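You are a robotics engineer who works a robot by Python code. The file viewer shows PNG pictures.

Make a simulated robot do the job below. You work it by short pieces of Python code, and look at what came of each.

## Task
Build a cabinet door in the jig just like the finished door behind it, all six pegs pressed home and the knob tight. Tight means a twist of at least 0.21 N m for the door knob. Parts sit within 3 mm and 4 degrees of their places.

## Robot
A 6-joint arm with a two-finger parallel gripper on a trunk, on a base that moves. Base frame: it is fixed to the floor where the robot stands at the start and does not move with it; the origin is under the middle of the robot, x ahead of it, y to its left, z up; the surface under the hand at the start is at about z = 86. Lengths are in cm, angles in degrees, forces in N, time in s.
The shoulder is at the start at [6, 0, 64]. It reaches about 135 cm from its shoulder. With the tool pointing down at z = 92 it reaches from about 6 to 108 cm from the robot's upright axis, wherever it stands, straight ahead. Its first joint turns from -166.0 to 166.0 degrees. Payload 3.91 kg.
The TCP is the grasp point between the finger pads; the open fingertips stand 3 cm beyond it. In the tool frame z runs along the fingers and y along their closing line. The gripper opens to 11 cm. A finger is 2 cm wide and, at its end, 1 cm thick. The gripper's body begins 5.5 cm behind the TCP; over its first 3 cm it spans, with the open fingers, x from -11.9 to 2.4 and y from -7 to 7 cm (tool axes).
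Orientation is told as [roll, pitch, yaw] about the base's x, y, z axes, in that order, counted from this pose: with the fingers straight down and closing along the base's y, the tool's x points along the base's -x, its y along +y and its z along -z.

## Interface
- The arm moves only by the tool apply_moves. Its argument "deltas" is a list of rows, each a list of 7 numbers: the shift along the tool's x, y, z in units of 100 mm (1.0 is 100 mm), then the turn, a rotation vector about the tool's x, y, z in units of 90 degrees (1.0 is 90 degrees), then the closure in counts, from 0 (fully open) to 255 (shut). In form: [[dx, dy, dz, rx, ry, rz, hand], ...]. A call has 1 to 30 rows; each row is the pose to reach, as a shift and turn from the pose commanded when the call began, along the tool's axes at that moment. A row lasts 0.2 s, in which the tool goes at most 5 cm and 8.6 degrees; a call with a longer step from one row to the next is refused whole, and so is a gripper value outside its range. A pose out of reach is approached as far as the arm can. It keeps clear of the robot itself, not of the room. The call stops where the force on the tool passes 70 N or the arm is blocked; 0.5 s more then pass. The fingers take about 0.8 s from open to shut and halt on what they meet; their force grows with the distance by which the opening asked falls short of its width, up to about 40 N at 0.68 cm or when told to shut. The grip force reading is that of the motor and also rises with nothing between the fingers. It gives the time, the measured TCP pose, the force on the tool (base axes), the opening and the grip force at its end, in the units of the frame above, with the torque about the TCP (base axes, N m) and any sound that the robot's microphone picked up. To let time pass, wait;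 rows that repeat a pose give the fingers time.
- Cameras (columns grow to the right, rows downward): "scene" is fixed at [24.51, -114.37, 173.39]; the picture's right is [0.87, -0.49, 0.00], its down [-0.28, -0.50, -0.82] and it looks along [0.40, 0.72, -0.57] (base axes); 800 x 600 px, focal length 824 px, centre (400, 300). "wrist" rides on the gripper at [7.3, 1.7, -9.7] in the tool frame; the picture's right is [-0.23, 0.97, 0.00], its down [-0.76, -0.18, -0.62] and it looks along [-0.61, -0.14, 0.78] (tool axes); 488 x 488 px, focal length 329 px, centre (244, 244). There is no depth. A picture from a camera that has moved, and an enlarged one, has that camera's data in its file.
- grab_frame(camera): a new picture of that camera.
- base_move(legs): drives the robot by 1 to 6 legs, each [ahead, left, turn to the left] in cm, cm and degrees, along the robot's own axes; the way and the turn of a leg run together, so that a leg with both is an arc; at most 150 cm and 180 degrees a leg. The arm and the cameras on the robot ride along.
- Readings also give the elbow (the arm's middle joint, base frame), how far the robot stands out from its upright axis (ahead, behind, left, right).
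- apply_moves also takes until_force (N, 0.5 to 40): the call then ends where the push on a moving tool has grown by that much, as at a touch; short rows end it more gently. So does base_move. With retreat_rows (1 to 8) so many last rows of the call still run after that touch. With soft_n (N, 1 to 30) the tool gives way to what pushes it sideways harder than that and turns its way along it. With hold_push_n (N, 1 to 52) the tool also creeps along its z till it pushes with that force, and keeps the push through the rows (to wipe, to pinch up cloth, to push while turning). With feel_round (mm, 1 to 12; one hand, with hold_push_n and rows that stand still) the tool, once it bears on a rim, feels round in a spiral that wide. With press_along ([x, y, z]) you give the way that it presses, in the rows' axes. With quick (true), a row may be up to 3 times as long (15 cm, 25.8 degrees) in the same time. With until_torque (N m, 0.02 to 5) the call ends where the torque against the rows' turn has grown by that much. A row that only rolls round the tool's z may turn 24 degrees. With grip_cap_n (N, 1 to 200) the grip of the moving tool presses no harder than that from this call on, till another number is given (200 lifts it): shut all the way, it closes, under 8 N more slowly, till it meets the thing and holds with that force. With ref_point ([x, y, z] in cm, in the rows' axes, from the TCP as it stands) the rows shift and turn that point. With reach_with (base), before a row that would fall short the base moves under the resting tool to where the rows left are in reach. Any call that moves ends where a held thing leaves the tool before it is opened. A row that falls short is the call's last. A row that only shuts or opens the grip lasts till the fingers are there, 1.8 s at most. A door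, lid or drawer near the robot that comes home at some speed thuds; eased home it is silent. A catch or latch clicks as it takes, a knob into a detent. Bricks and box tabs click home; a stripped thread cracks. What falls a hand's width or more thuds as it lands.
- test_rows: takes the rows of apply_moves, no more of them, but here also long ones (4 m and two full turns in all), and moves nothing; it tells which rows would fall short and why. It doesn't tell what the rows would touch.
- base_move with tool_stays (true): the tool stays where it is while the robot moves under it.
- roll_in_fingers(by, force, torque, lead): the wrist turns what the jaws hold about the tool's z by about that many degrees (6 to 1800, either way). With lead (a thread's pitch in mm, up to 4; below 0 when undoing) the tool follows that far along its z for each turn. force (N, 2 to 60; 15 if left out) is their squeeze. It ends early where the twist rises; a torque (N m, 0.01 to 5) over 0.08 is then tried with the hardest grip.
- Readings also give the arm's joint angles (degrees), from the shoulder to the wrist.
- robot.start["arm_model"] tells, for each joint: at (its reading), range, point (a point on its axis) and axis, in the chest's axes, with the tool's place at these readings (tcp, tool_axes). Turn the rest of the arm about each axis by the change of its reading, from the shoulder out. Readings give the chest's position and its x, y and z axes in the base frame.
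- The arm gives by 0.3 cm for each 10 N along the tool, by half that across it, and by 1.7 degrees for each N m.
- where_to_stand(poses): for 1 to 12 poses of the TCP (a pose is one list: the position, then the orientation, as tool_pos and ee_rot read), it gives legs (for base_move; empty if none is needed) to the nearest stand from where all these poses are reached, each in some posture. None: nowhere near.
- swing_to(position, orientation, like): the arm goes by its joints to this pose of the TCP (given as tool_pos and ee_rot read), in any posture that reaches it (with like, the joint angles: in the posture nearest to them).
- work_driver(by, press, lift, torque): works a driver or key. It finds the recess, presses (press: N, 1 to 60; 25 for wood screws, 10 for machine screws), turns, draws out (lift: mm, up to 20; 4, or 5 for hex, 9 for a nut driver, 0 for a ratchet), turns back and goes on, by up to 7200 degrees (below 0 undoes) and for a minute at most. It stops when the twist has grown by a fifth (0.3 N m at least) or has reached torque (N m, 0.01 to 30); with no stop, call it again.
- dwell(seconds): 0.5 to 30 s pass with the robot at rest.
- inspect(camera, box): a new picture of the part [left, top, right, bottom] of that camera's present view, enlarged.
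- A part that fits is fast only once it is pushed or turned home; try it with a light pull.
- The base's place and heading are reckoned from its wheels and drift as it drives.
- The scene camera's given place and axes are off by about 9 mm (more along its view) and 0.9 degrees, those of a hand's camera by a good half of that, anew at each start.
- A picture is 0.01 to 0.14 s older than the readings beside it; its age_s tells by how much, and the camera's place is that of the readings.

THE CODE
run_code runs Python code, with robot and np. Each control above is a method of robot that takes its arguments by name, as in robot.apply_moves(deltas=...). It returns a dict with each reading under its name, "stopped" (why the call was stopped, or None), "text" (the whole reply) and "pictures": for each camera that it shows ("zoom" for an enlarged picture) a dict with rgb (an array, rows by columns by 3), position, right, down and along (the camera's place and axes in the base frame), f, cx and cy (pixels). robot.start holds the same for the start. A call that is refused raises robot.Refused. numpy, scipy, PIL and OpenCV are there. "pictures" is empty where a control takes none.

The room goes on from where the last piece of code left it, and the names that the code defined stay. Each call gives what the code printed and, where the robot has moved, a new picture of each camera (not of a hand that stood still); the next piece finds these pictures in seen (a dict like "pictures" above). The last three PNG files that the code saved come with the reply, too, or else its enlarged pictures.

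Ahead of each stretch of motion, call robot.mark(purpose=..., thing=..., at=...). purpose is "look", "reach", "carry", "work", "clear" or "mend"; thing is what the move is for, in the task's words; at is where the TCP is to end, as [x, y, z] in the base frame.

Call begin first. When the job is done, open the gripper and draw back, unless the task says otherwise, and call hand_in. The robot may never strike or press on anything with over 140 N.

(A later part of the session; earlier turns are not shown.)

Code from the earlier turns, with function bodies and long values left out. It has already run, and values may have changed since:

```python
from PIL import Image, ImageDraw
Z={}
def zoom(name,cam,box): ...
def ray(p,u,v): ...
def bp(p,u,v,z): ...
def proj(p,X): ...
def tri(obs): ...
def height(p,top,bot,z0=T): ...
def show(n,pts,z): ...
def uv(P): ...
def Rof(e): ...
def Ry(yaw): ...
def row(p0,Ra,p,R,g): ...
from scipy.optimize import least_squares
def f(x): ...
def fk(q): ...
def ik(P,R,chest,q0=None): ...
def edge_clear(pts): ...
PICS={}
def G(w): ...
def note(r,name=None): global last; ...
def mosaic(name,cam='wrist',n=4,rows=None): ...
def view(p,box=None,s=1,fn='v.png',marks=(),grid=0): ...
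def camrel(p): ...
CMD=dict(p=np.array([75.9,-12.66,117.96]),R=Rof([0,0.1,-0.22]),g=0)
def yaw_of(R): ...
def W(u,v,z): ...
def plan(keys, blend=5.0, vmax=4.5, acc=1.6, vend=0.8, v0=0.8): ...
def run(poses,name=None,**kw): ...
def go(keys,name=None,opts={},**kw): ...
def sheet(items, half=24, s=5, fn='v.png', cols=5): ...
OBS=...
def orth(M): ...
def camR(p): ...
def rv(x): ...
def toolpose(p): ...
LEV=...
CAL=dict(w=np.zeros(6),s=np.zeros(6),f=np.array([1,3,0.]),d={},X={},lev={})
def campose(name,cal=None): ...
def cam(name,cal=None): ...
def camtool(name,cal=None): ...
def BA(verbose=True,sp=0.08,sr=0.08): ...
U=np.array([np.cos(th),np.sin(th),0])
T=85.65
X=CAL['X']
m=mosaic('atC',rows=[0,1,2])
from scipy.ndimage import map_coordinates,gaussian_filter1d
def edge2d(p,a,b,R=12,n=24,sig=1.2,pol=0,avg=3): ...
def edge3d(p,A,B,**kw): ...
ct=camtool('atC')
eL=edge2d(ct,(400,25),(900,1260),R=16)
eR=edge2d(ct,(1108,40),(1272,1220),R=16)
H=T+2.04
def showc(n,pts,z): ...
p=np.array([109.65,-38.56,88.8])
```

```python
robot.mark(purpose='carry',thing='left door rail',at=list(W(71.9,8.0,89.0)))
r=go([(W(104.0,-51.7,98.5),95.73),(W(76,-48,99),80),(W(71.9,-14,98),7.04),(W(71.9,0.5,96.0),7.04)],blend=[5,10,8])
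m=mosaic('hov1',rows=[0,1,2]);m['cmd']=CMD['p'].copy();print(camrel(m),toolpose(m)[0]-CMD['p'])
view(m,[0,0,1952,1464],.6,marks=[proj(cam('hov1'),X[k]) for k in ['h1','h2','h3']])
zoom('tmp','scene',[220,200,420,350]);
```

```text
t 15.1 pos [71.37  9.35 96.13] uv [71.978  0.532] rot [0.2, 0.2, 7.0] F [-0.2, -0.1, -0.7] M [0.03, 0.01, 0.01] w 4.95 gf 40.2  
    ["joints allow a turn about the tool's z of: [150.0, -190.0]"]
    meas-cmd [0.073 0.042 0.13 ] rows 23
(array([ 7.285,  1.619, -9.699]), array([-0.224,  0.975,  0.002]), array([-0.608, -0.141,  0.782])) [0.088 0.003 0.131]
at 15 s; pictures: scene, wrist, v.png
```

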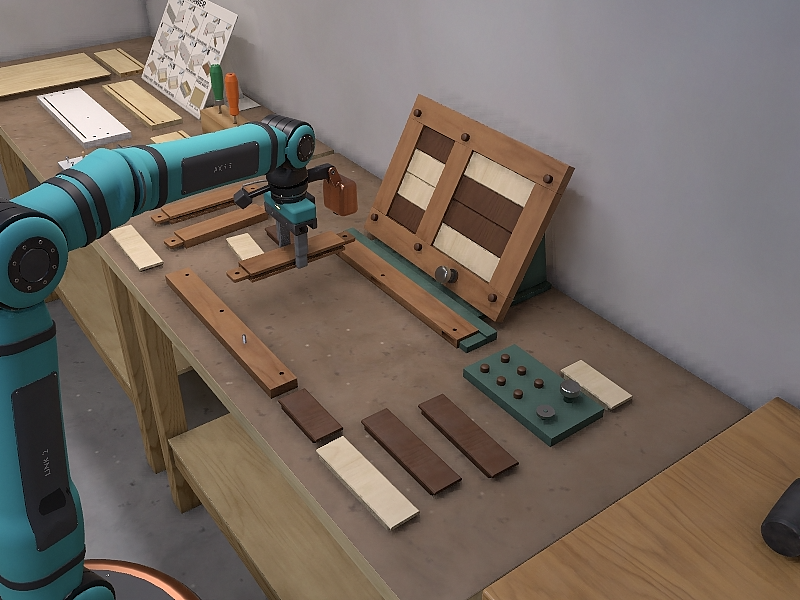

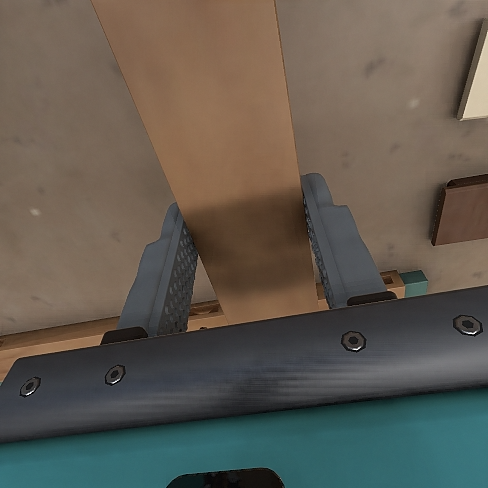

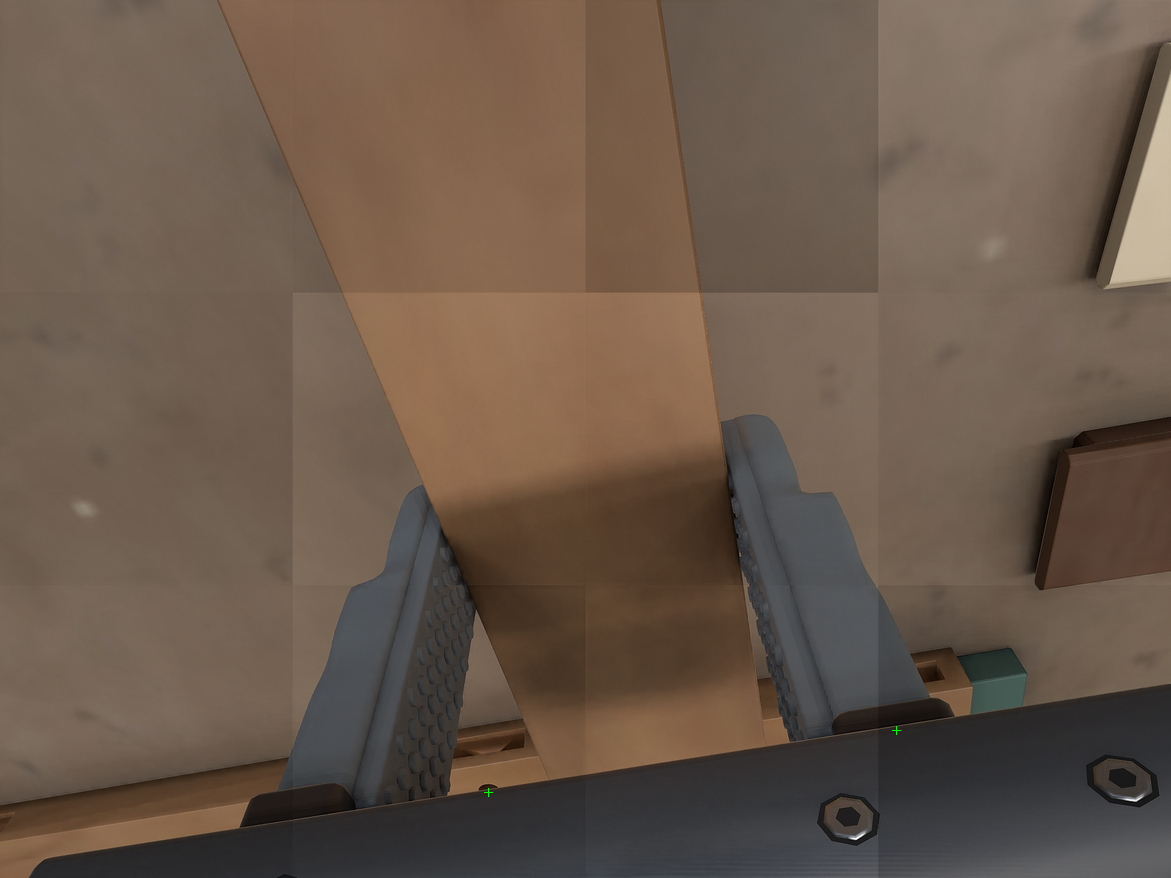

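```python
view(m,[1480,1050,1740,1230],4,'a.png');view(m,[740,1160,940,1350],4,'b.png')
def inhand(name,w,eLp,eRp):
    ct=camtool(name)
    eL=edge2d(ct,*eLp,R=16);eR=edge2d(ct,*eRp,R=16)
    def f(x):
        Rm=rv([0,x[2],x[3]]);o=np.array([0,x[0],x[1]]);r=[]
        for e,s in[(eL,-1),(eR,1)]:
            a,b=proj(ct,o+Rm@[-5,s*w/2,0]),proj(ct,o+Rm@[5,s*w/2,0]);d=(b-a)/np.linalg.norm(b-a)
            r.append((e-a)@np.array([-d[1],d[0]]))
        return np.concatenate(r)
    s=least_squares(f,[0,1.5,0,0]);print(name,'y,z,pitch,yaw',s.x,np.std(s.fun))
inhand('atC',4.95,((400,25),(900,1260)),((1108,40),(1272,1220)))
inhand('hov1',4.95,((375,25),(900,1270)),((1108,40),(1272,1220)))
zoom('heldC','scene',[222,210,362,315]);PICS['SheldC']=dict(Z['heldC'],cam='scene');view(Z['heldC'],fn='c.png')
```

```text
atC y,z,pitch,yaw [-0.003  1.569  0.068  0.01 ] 0.16476266358855962
hov1 y,z,pitch,yaw [-0.031  1.439 -0.157 -0.116] 0.15329096624575547
at 15 s; pictures: a.png, b.png, c.png
```

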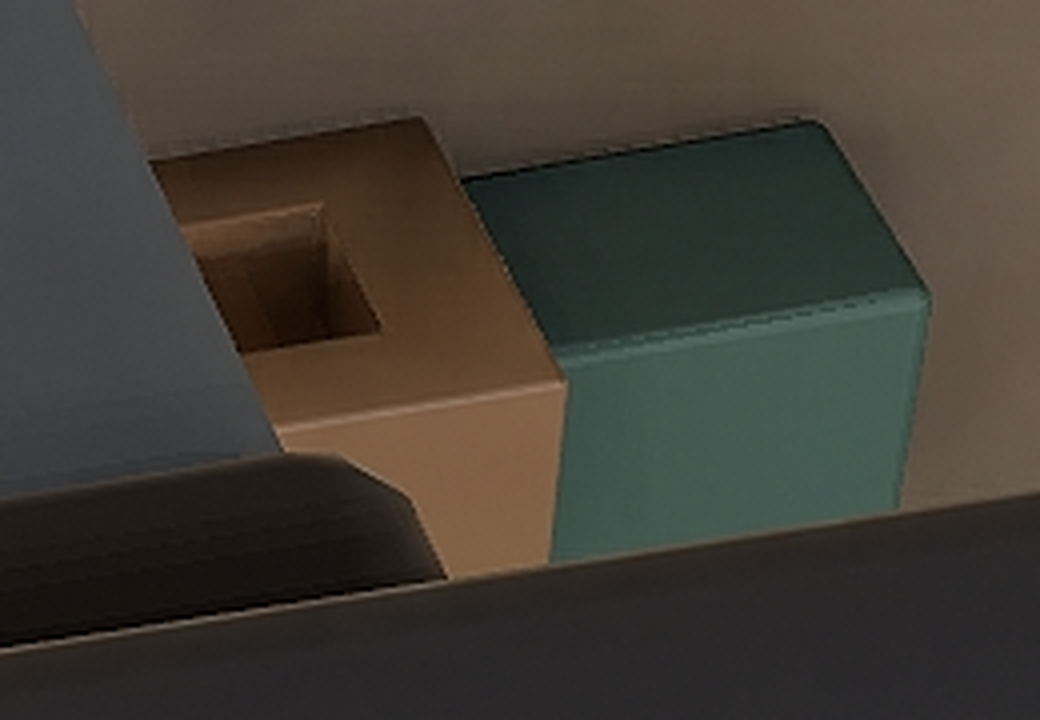

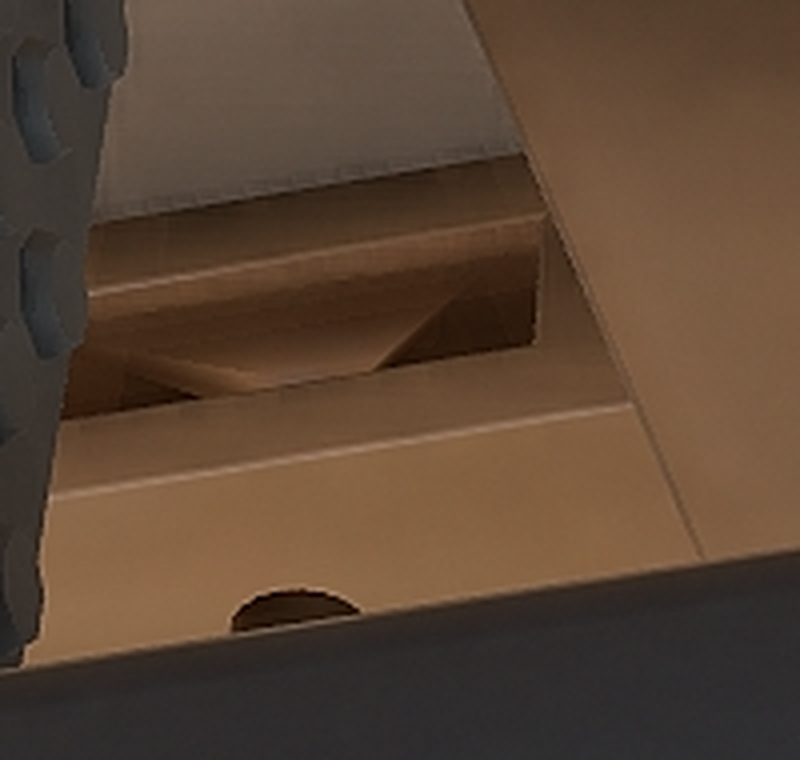

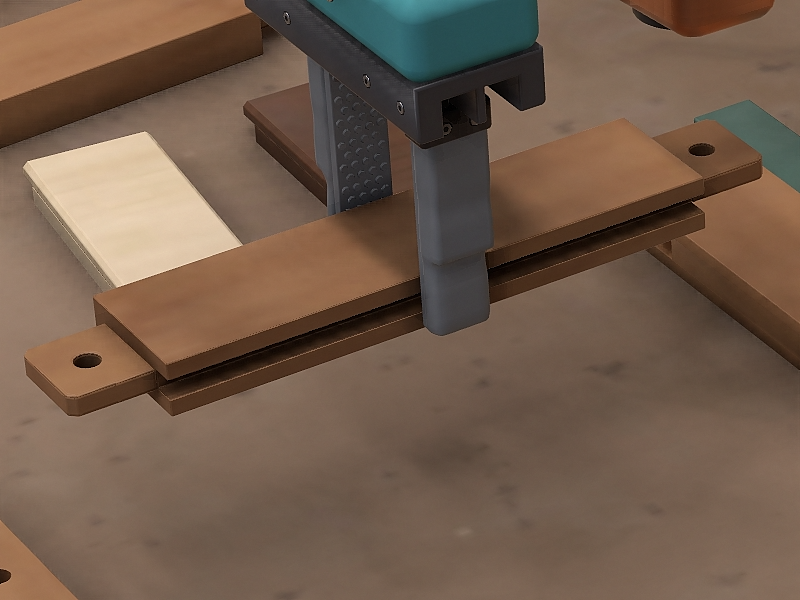

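```python
OBS+=[('s1','hov1',1621.5,1145.3),('s1b','hov1',1586,1079),('h2','hov1',814.2,1315.3),('s1','SjigL',83,166),('s1b','SjigL',86.5,233.5),('s3b','SjigR',334,429),('s3b','base',845,730.5)]
LEV.update(s1='top',s1b='tab',s3b='tab')
sheet([(PICS[p],u,v,n+' '+p) for n,p,u,v in OBS[-7:]],fn='a.png',cols=7,half=16)
BA();X=CAL['X']
d=X['h1']-X['h3'];print(np.degrees(np.arctan2(-d[0],d[1])),np.linalg.norm(d))
```

```text
w [ 0.687 -0.019 -0.244 -0.188 -0.217  0.145] sd [0.088 0.045 0.139 0.126 0.154 0.106]
s [ 0.093 -0.721 -0.272  0.527 -0.588  0.095] f [ 0.963  3.009 -0.007] lev {'tab': np.float64(85.67372745188472), 'top': np.float64(87.65575070180425), 'tray': np.float64(87.4903004636343)}
base [ 0.006  0.037  0.002  0.008 -0.017  0.042]
hov1 [ 0.022 -0.005  0.025 -0.021 -0.011  0.015]
hovC [-0.03  -0.024 -0.025 -0.011  0.009 -0.029]
c1 [106.218 -28.946  87.655] [101.87  -41.746] [('base', [0.2, 0.8]), ('hovC', [0.1, -0.4]), ('SrailC', [-0.4, -0.1])]
c2 [111.1   -28.448  87.658] [106.775 -41.85 ] [('base', [-0.1, -0.1]), ('hovC', [-0.3, -0.1]), ('SrailC', [-0.5, -0.0])]
c3 [113.107 -48.185  87.654] [106.349 -61.684] [('hovC', [0.1, -0.1]), ('SrailC', [0.1, -0.3])]
c4 [108.189 -48.701  87.656] [101.404 -61.594] [('SrailC', [-0.0, 0.0])]
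ch1 [108.488 -27.189  87.052] [104.338 -40.281] [('base', [-0.1, -0.1]), ('hovC', [-0.0, 0.2]), ('SrailC', [0.1, 0.3])]
h1 [85.46  18.696 87.656] [87.107  8.081] [('SjigL', [0.0, 0.0])]
h2 [87.295  3.839 87.656] [87.107 -6.889] [('base', [-0.0, -0.3]), ('SjigL', [-0.1, 0.4]), ('hov1', [0.1, 0.5])]
h3 [ 89.99  -17.945  87.659] [ 87.112 -28.839] [('base', [0.3, -0.2]), ('SjigR', [0.2, 0.3])]
s1 [83.681 20.907 87.657] [85.612 10.493] [('hov1', [0.1, 0.3]), ('SjigL', [-0.1, 0.5])]
s1b [83.698 20.917 85.672] [85.63  10.501] [('hov1', [-0.3, -0.6]), ('SjigL', [0.2, -1.0])]
s3 [ 88.824 -20.582  87.656] [ 85.632 -31.313] [('base', [0.1, -0.3]), ('SjigR', [0.2, -0.0])]
s3b [ 88.853 -20.555  85.676] [ 85.663 -31.29 ] [('SjigR', [-0.1, 0.3]), ('base', [0.2, 0.3])]
s4 [ 93.718 -19.979  87.652] [ 90.563 -31.315] [('base', [-0.4, -0.1]), ('SjigR', [-0.0, -0.4])]
t1 [ 85.639 -27.562  87.488] [ 81.616 -37.85 ] [('base', [-0.2, 0.1]), ('Stray', [-0.1, -0.3])]
t2 [ 96.998 -26.15   87.492] [ 93.062 -37.841] [('base', [0.1, -0.2]), ('Stray', [0.1, 0.1])]
t3 [ 99.483 -46.408  87.488] [ 93.045 -58.251] [('hovC', [0.2, 0.1]), ('Stray', [0.4, -0.0])]
t4 [ 88.141 -47.828  87.493] [ 81.615 -58.27 ] [('base', [0.3, 0.1]), ('Stray', [-0.1, 0.3])]
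fing [-1.178 -1.737 -0.863  0.813  0.635  1.738  0.983  2.985 -0.006 -2.191  0.683 -0.27  -0.846  1.477 -0.563 -3.468]
7.047772637778065 36.92039909351967
at 15 s; pictures: a.png
```

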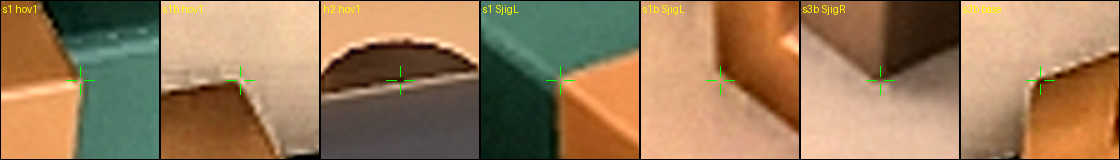

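```python
CMD['p']=CMD['p']+[0.03,-0.02,0.15]
T=85.67;H=87.66;UF=85.62;VM=[8.08,-6.89,-28.86];YJ=7.04
robot.mark(purpose='carry',thing='left door rail',at=list(W(71.9,8.1,89.1)))
ps=plan([(W(71.9,8.1,94),7.0),(W(71.9,8.1,89.08),7.0)],blend=3,vmax=3,acc=.8,vend=.25)
r=run(ps+[ps[-1]]*2)
zoom('tmp','scene',[290,215,380,283]);
```

```text
t 17.1 pos [70.43 16.83 89.13] uv [71.962  8.071] rot [0.1, 0.0, 7.1] F [-0.1, 0.2, 1.3] M [0.0, -0.3, -0.05] w 4.95 gf 40.7  
    ['mean force: [-0.32, -0.47, 2.71]', "joints allow a turn about the tool's z of: [140.0, -200.0]"]
    meas-cmd [ 0.065 -0.021  0.05 ] rows 10
at 17 s; pictures: scene, wrist, 116_zoom.png
```

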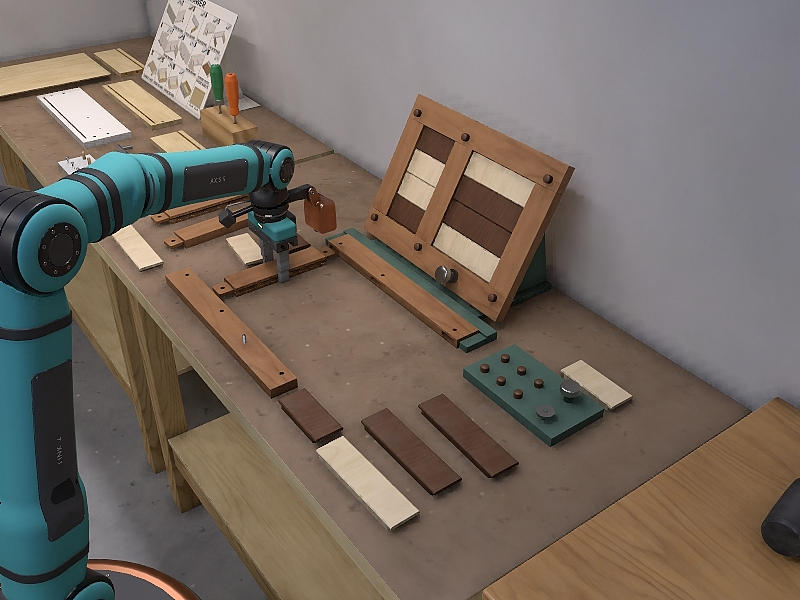

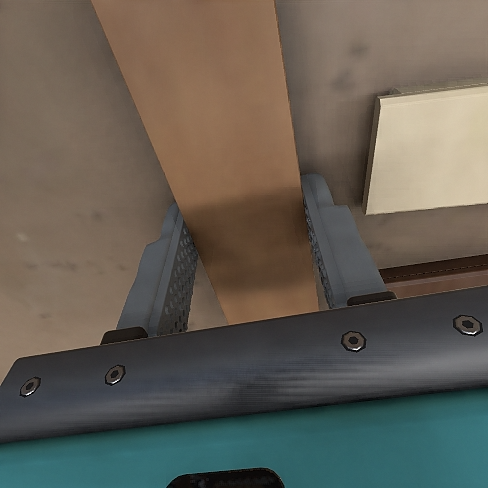

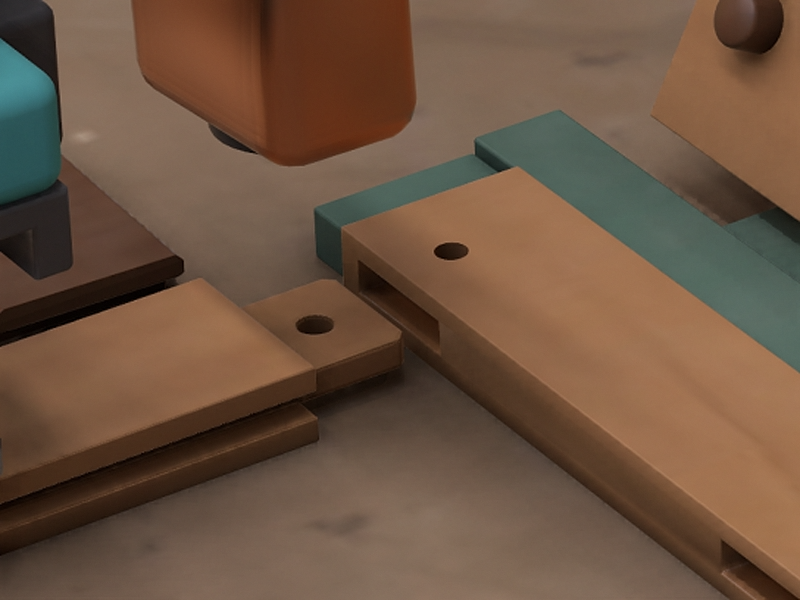

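```python
def sz(name,box):
    p=zoom(name,'scene',box);PICS[name]=dict(p,cam='scene');return cam(name)
PICS['tmp']=dict(Z['tmp'],cam='scene')
a=uv(bp(cam('tmp'),314.5,324.5,H-.5));b=uv(bp(cam('tmp'),451,251,H));print(a,b)
if abs(a[1]-b[1])<.15:
    robot.mark(purpose='work',thing='left door rail',at=list(W(75.7,8.1,89.1)))
    ps=[(W(u,8.1,89.1),CMD['R'],255) for u in np.r_[np.arange(72.3,75.3,.42),75.45,75.65,75.8,75.95,76.05]]
    r=run(ps,until_force=18)
    sz('tmp',[290,215,380,283]);
```

```text
[83.193  7.826 87.16 ] [87.107  8.086 87.66 ]
at 17 s; pictures: none, as the robot has not moved
```

```python
c=cam('tmp')
print(uv(bp(c,314.5,324.5,87.055)),uv(bp(c,200,278,H)),uv(bp(c,316,371,H)),uv(bp(c,341,229,H)),uv(bp(c,318,438,T)))
def onplane(p,u,v,n,d):
    o,r=ray(p,u,v);return o+r*(d-o@n)/(r@n)
for q in [(358,259),(358,290),(439,320),(440,352)]: print('mortise',uv(onplane(c,*q,U,UF)))
```

```text
[83.282  7.978 87.055] [81.727 10.424 87.66 ] [81.713  5.33  87.66 ] [85.57  10.443 87.66 ] [81.853  5.644 85.67 ]
mortise [85.62   9.82  87.128]
mortise [85.62   9.89  86.255]
mortise [85.62   6.313 87.17 ]
mortise [85.62   6.329 86.303]
at 17 s; pictures: none, as the robot has not moved
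```

```python
def fitmodel(cams,segs,x0,free=(0,1,2,3),R=(8,4,3),verbose=True,draw=None):
    # segs: list of (A,B[,camidx]) in the part's frame; x=[u,v,z,yaw(rel. jig)]
    x=np.array(x0,float);free=list(free)
    def Wd(x,P):
        a=np.radians(x[3]);P=np.array(P,float)
        return W(x[0]+P[0]*np.cos(a)-P[1]*np.sin(a),x[1]+P[0]*np.sin(a)+P[1]*np.cos(a),x[2]+P[2])
    for Rr in R:
        E=[]
        for sg in segs:
            c=cams[sg[2] if len(sg)>2 else 0];A,B=np.array(sg[0],float),np.array(sg[1],float)
            e=edge3d(c,Wd(x,A+(B-A)*.1),Wd(x,B+(A-B)*.1),R=Rr,n=16)
            if len(e)>=3: E.append((c,A,B,e))
        def res(x):
            r=[]
            for c,A,B,e in E:
                a,b=proj(c,Wd(x,A)),proj(c,Wd(x,B));d=(b-a)/np.linalg.norm(b-a);r.append((e-a)@np.array([-d[1],d[0]]))
            return r
        def f(y):
            xx=x.copy();xx[free]=y;return np.concatenate(res(xx))
        x[free]=least_squares(f,x[free],loss='soft_l1').x
    if verbose: print('fit',x,'res',[(round(r.mean(),1),len(r)) for r in map(np.array,res(x))].__repr__().replace('np.float64',''))
    if draw:
        c=cams[0];im=Image.fromarray(c['rgb']);d=ImageDraw.Draw(im);pp=[]
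        for sg in segs:
            if len(sg)>2 and sg[2]: continue
            a,b=proj(c,Wd(x,sg[0])),proj(c,Wd(x,sg[1]));d.line([*(a-.5),*(b-.5)],fill=(0,255,0));pp+=[a,b]
        if im.size[0]>1000: im=im.crop([0,0,1952,1464]).resize((976,732),Image.LANCZOS)
        im.save(draw)
    return x
RL,RW,RH=9.95,2.48,1.99
c=sz('r1',[215,230,345,305])
railsegs=[([-RL,RW,RH],[-4,RW,RH]),([6,RW,RH],[RL,RW,RH]),([-RL,-RW,0],[-2,-RW,0]),([3,-RW,0],[RL,-RW,0]),([RL,-RW,RH],[RL,RW,RH]),([-RL,-RW,RH],[-RL,RW,RH]),([-RL,-RW,RH],[-2,-RW,RH]),([3,-RW,RH],[RL,-RW,RH])]
fitmodel([c],railsegs,[71.9,8.07,T,0],free=(0,1,3),draw='a.png')
```

```text
fit [71.831  7.939 85.67   0.164] res [((0.0), 16), ((0.1), 16), ((-0.8), 16), ((-0.7), 16), ((-0.4), 16), ((0.3), 16), ((0.7), 16), ((0.6), 16)]
at 17 s; pictures: a.png
```

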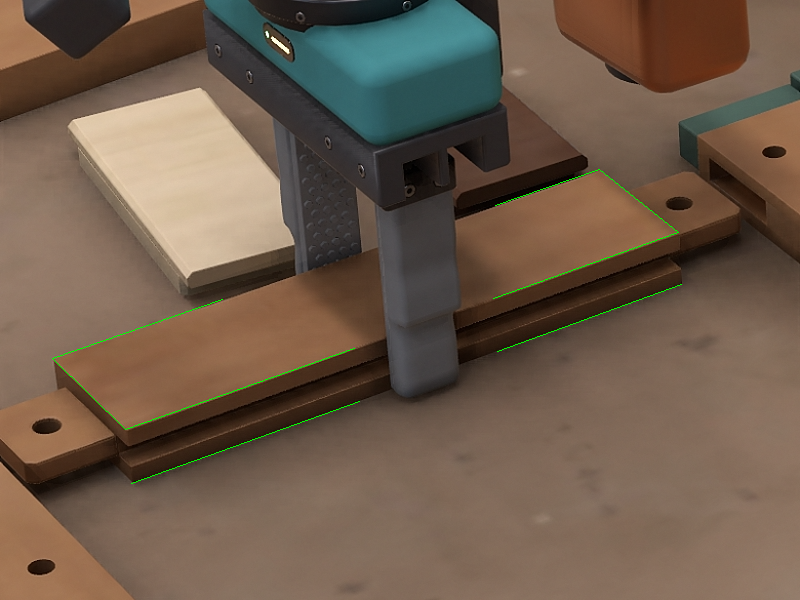

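```python
robot.mark(purpose='work',thing='left door rail',at=list(W(75.8,8.2,89.1)))
ps=[(W(u,8.2,89.1),Ry(6.95),255) for u in np.r_[np.arange(72.3,75.3,.42),75.5,75.7,75.85,76.0,76.15]]
r=run(ps,until_force=18)
c=sz('r1',[235,220,365,295])
```

```text
t 20.0 pos [74.12 17.34 89.1 ] uv [75.686  8.125] rot [0.1, 0.2, 6.9] F [-12.0, -3.8, 1.4] M [0.0, -0.04, -0.08] w 4.95 gf 39.9  
    ["joints allow a turn about the tool's z of: [140.0, -200.0]"]
    meas-cmd [-0.451 -0.131  0.   ] rows 13
at 20 s; pictures: scene, wrist, 120_zoom.png
```

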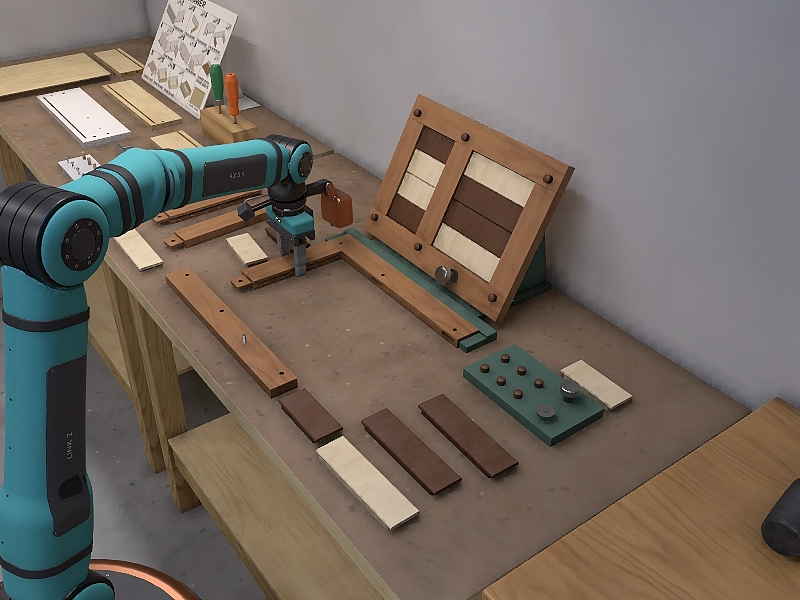

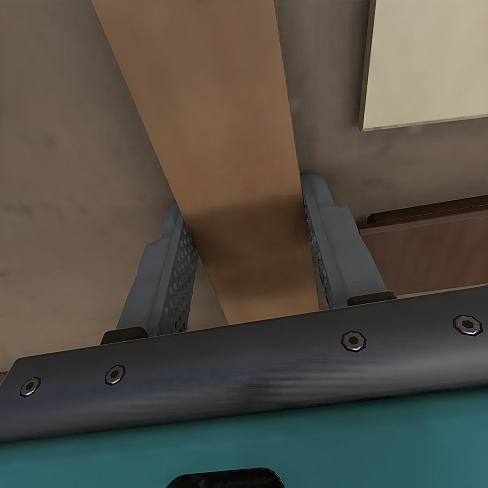

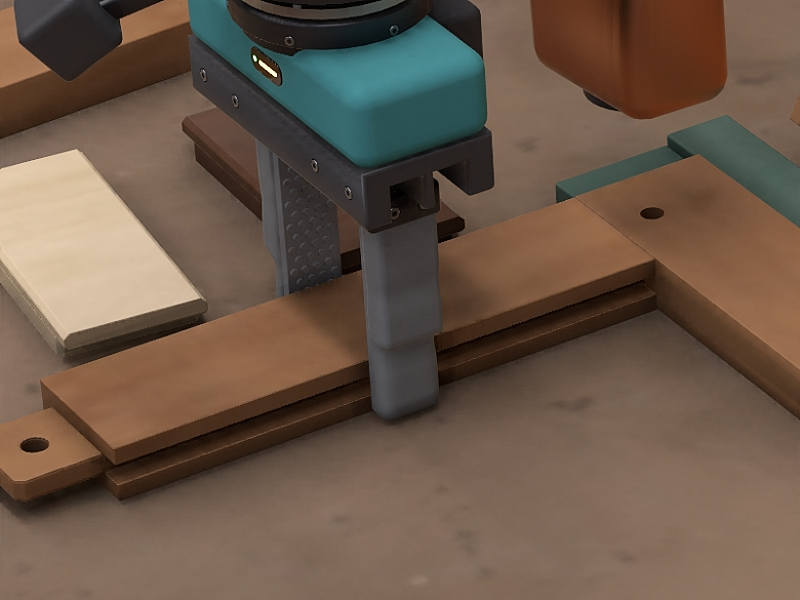

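```python
print(r['text'])
fitmodel([c],[s for i,s in enumerate(railsegs) if i!=4],[75.7,8.05,T,0],free=(0,1,3))
c2=sz('tmp',[315,225,375,270])
print(uv(bp(c,652,213,H)))
```

```text
clock: 20.0
tool_pos: [74.12, 17.34, 89.1]
ee_rot: [0.1, 0.2, 6.9]
contact_force: [-12.0, -3.8, 1.4]
moment: [0.0, -0.04, -0.08]
width: 4.95
grip_force: 39.9
joint angles: [-34.4, 11.3, 0.0, 95.5, 0.2, 73.2, 27.3]
elbow: [29.49, -12.87, 121.07]
joints allow a turn about the tool's z of: [140.0, -200.0]
robot x, y, heading: [10.17, -22.17, -0.3]
stands out: [76.8, 30.5, 46.2, 30.5]
chest position: [16.41, -21.93, 63.87]
chest axes: [[1.0, -0.0037, -0.0025], [0.0037, 1.0, -0.0015], [0.0025, 0.0015, 1.0]]
fit [75.723  8.059 85.67  -0.267] res [((-0.2), 16), ((0.1), 16), ((-0.5), 16), ((-0.6), 16), ((-0.0), 16), ((0.7), 16), ((0.5), 16)]
[87.152  8.093 87.66 ]
at 20 s; pictures: 122_zoom.png
```

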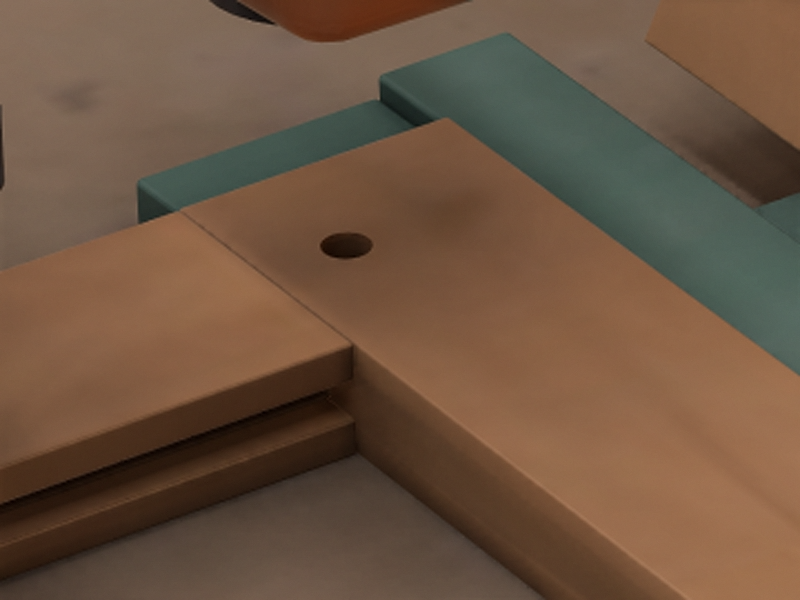

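```python
rs=[([-RL,RW,RH],[RL,RW,RH]),([-RL,-RW,0],[RL,-RW,0]),([RL,-RW,RH],[RL,RW,RH]),([-RL,-RW,RH],[-RL,RW,RH]),([-RL,-RW,RH],[RL,-RW,RH])]
xA=fitmodel([cam('SrailA')],rs,[73.35,41.9,T,1.0],free=(0,1,3),draw='a.png')
xB=fitmodel([cam('SrailA')],rs,[71.5,30.85,T,3.6],free=(0,1,3),draw='b.png')
c=sz('tmp',[215,210,325,292]);view(c,fn='c.png')
```

```text
fit [73.289 41.929 85.67   1.081] res [((0.1), 16), ((-0.4), 16), ((0.0), 16), ((0.0), 16), ((0.3), 16)]
fit [71.434 30.888 85.67   3.943] res [((0.1), 16), ((-0.5), 16), ((0.0), 16), ((-0.0), 16), ((0.4), 16)]
at 20 s; pictures: a.png, b.png, c.png
```

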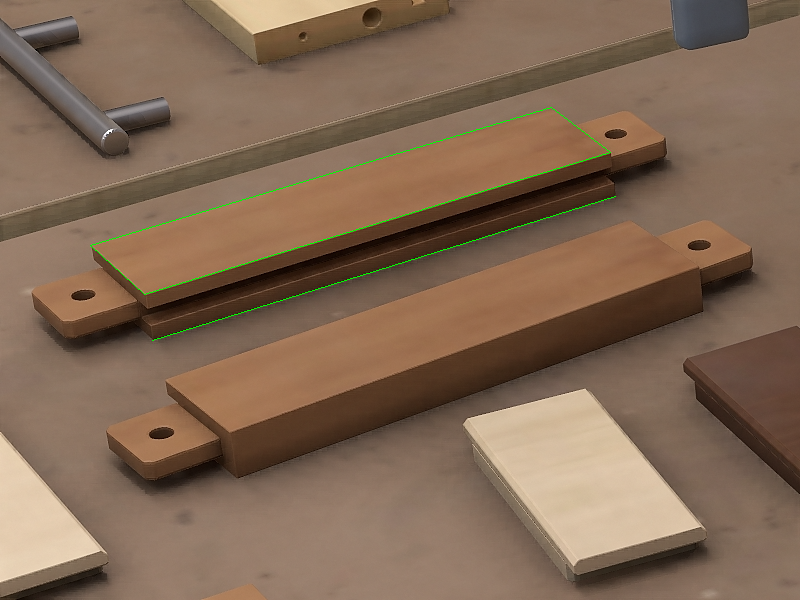

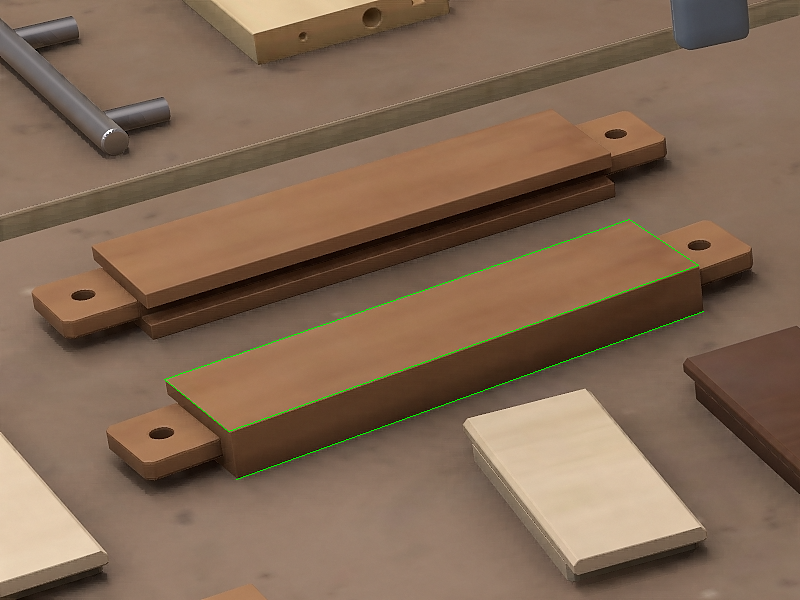

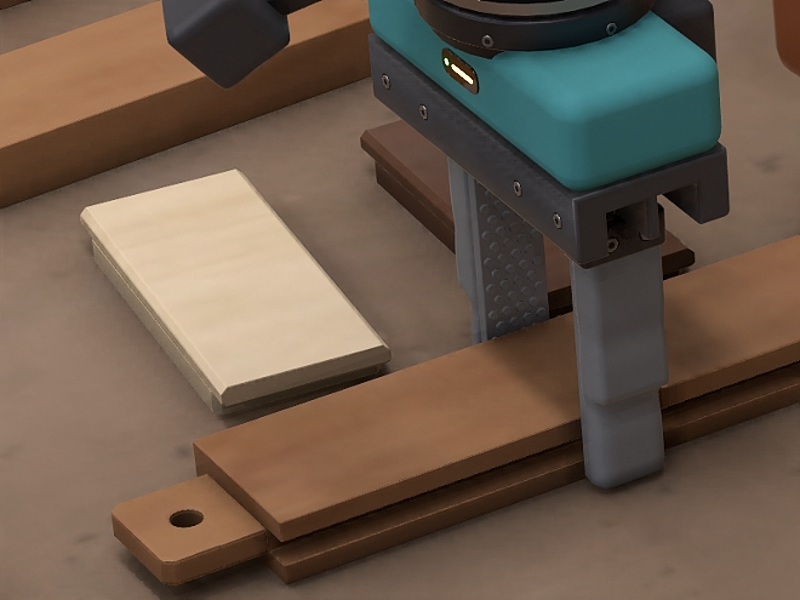

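```python
robot.mark(purpose='clear',thing='left door rail',at=list(W(75.8,8.1,89.1)))
p=W(75.8,8.12,89.1)
r=run([(p,Ry(7.0),255),(p,Ry(7.0),G(6.0))])
tA=W(73.29,41.93,88.95);yA=YJ+1.08
robot.mark(purpose='reach',thing='middle door rail',at=list(tA))
r=go([(W(75.8,8.12,95.5),None,G(6.0)),(W(73.29,41.93,95.5),yA,G(7.4)),(tA,yA)],blend=[3.2,3.2],vend=.4,acc=1.2)
m=mosaic('atA',rows=[0,1,2]);m['cmd']=CMD['p'].copy();print(toolpose(m)[0]-CMD['p'])
view(m,[0,0,1952,1464],.5)
```

```text
t 20.7 pos [74.17 17.28 89.07] uv [75.729  8.059] rot [0.0, 0.2, 6.9] F [-1.3, 0.8, -1.1] M [-0.02, -0.02, 0.02] w 5.95 gf 0.0  
    ["joints allow a turn about the tool's z of: [140.0, -200.0]"]
    meas-cmd [-0.063 -0.069 -0.03 ] rows 2
t 23.9 pos [67.47 50.72 89.02] uv [73.178 42.068] rot [-0.2, 0.0, 7.9] F [-0.2, 0.1, 1.8] M [0.12, 0.02, 0.0] w 7.45 gf 0.4  
    ["joints allow a turn about the tool's z of: [120.0, -210.0]"]
    meas-cmd [-0.128  0.124  0.07 ] rows 14
[-0.082  0.065 -0.003]
at 24 s; pictures: scene, wrist, v.png
```

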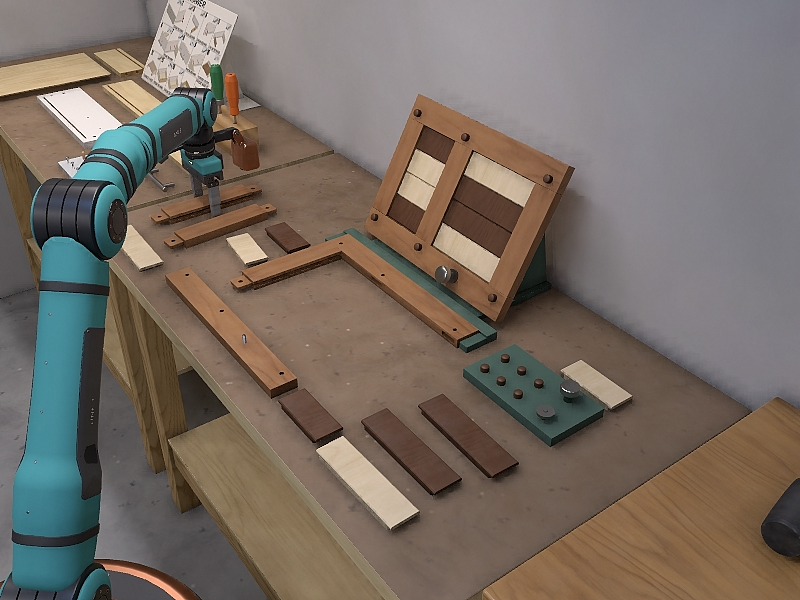

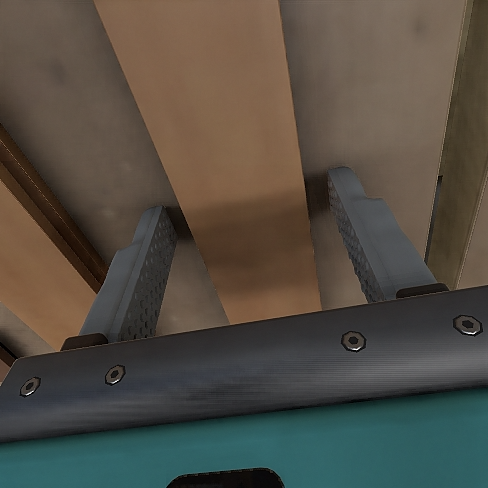

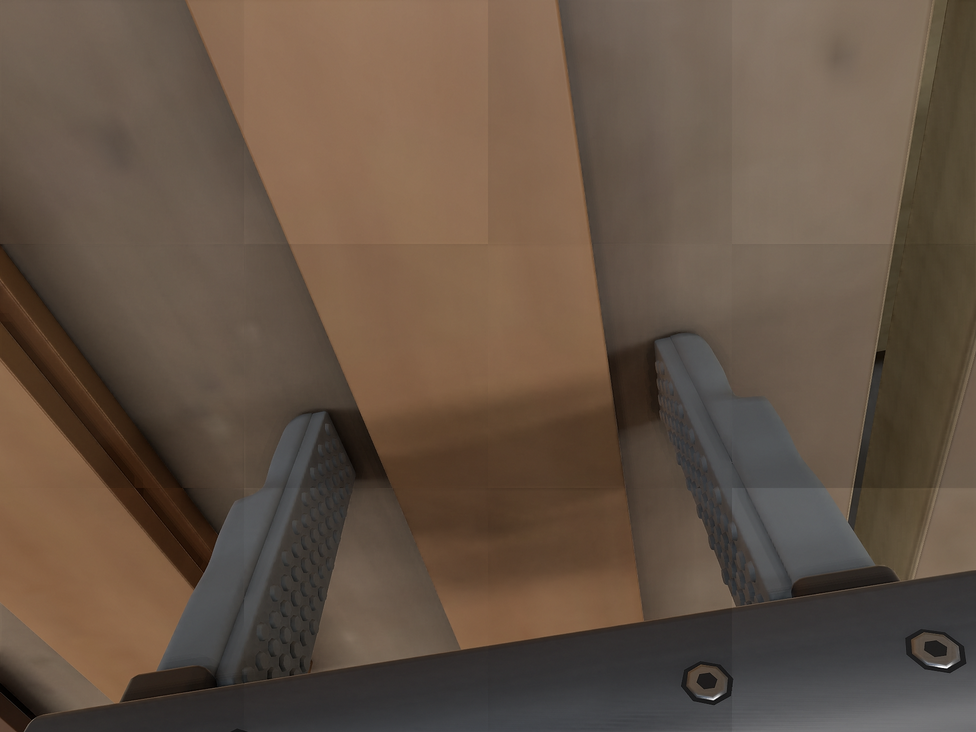

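```python
inhand('atA',4.95,((390,25),(900,1260)),((1120,40),(1282,1220)))
c=sz('tmp',[170,160,260,228])
xx=fitmodel([sz('r1',[225,220,365,325])],rs[:2]+rs[3:],[75.7,8.05,T,0],free=(0,1,3))
r=robot.grab_frame(camera='wrist');print(r['text'])
view(c,fn='a.png');view(m,[500,620,1500,1020],1,'b.png')
```

```text
atA y,z,pitch,yaw [ 0.114  1.264  0.073 -0.207] 0.2997658483837505
fit [75.681  8.011 85.67   0.017] res [((0.1), 16), ((-0.7), 16), ((-0.0), 16), ((0.6), 16)]
taken
at 24 s; pictures: a.png, b.png
```

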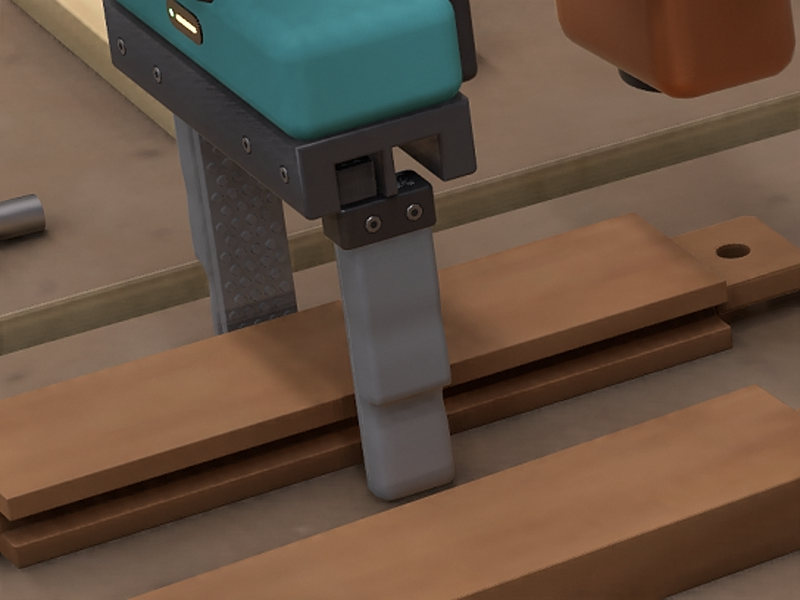

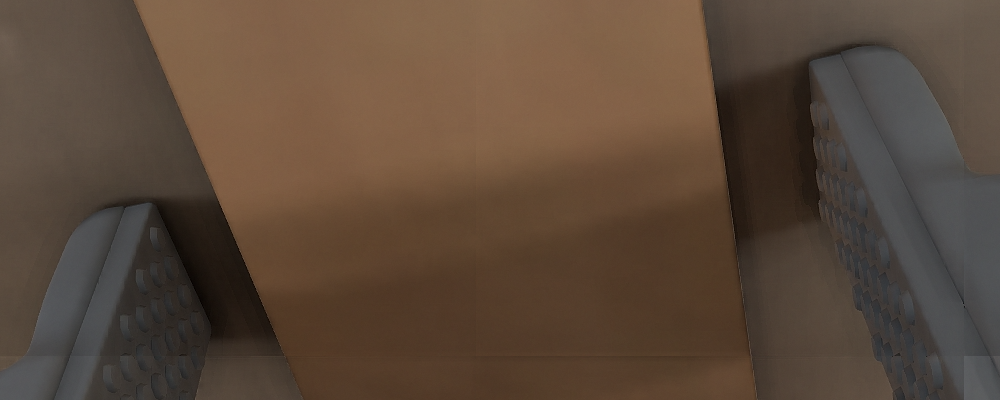

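```python
p=W(73.29,42.02,89.06)
r=run([(p,Ry(yA+.15),G(6.5)),(p,Ry(yA+.15),255)])
robot.mark(purpose='carry',thing='middle door rail',at=list(W(71.9,-6.8,89.05)))
ps=plan([(W(73.29,42.02,95),None),(W(71.9,-6.8,95),YJ),(W(71.9,-6.8,89.04),YJ)],blend=[3,3],vend=.25,acc=1.1)
r=run(ps+[ps[-1]]*2)
c=sz('r2',[245,250,395,362])
fitmodel([c],railsegs,[71.9,-6.9,T,0],free=(0,1,3),draw='a.png')
```

```text
t 25.0 pos [67.5  50.77 89.1 ] uv [73.214 42.114] rot [-0.2, 0.1, 8.4] F [0.2, -0.4, 0.3] M [0.09, -0.1, 0.0] w 4.96 gf 40.3  
    ["joints allow a turn about the tool's z of: [120.0, -210.0]"]
    meas-cmd [-0.087  0.084  0.04 ] rows 2
t 29.1 pos [72.17  2.21 88.93] uv [71.897 -6.652] rot [0.0, 0.0, 6.8] F [0.4, -0.8, -0.8] M [-0.05, 0.12, 0.05] w 4.96 gf 39.4  
    ['mean force: [0.1, -0.39, -0.38]', "joints allow a turn about the tool's z of: [150.0, -180.0]"]
    meas-cmd [-0.021  0.147 -0.11 ] rows 20
fit [72.155 -6.812 85.67  -0.344] res [((0.0), 16), ((0.2), 16), ((-0.6), 16), ((-0.7), 16), ((-0.3), 16), ((0.2), 16), ((0.5), 16), ((0.5), 16)]
at 29 s; pictures: scene, wrist, a.png
```

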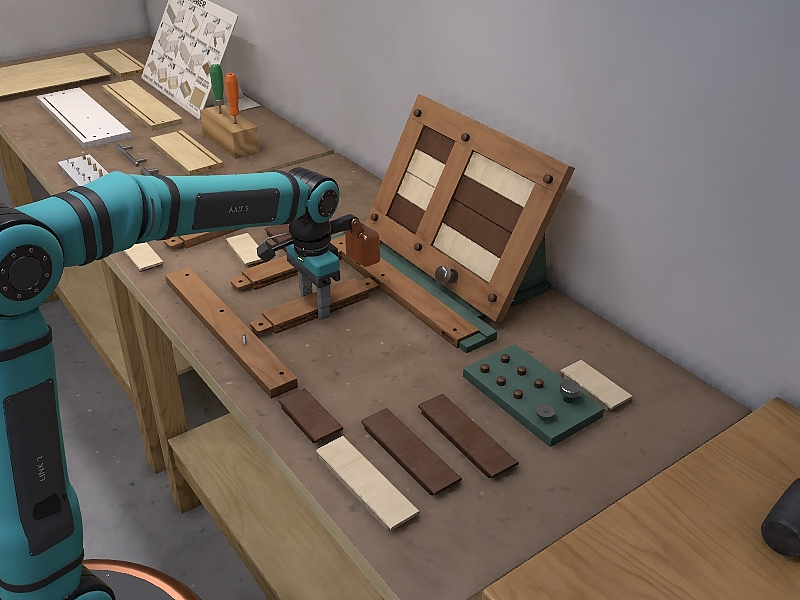

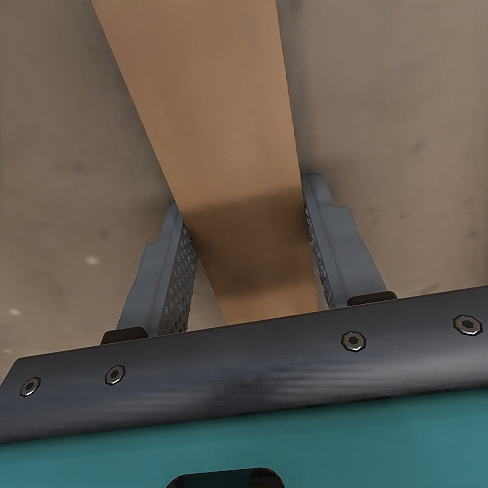

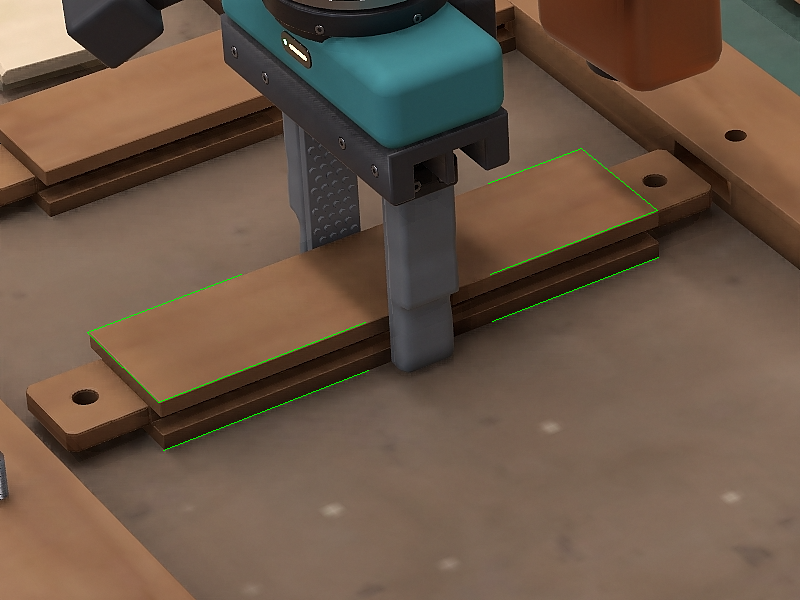

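```python
robot.mark(purpose='work',thing='middle door rail',at=list(W(75.5,-6.85,89.0)))
ps=[(W(u,-6.86,89.01),Ry(YJ+.22),255) for u in np.r_[np.arange(72.3,75.0,.42),75.2,75.4,75.6,75.75,75.88]]
r=run(ps,until_force=18)
c=sz('r2',[255,245,405,357])
fitmodel([c],[s for i,s in enumerate(railsegs) if i!=4],[75.7,-6.9,T,0],free=(0,1,3))
```

```text
t 31.8 pos [75.64  2.46 88.91] uv [75.371 -6.829] rot [0.0, 0.1, 7.1] F [-14.0, -1.4, 1.5] M [-0.06, 0.05, -0.18] w 4.96 gf 39.4  
    ["joints allow a turn about the tool's z of: [150.0, -180.0]"]
    meas-cmd [-0.509 -0.032 -0.1  ] rows 12
fit [75.711 -6.941 85.67  -0.095] res [((0.0), 16), ((0.2), 16), ((-0.5), 16), ((-0.6), 16), ((-0.0), 16), ((0.4), 16), ((0.4), 16)]
at 32 s; pictures: scene, wrist, 147_zoom.png
```

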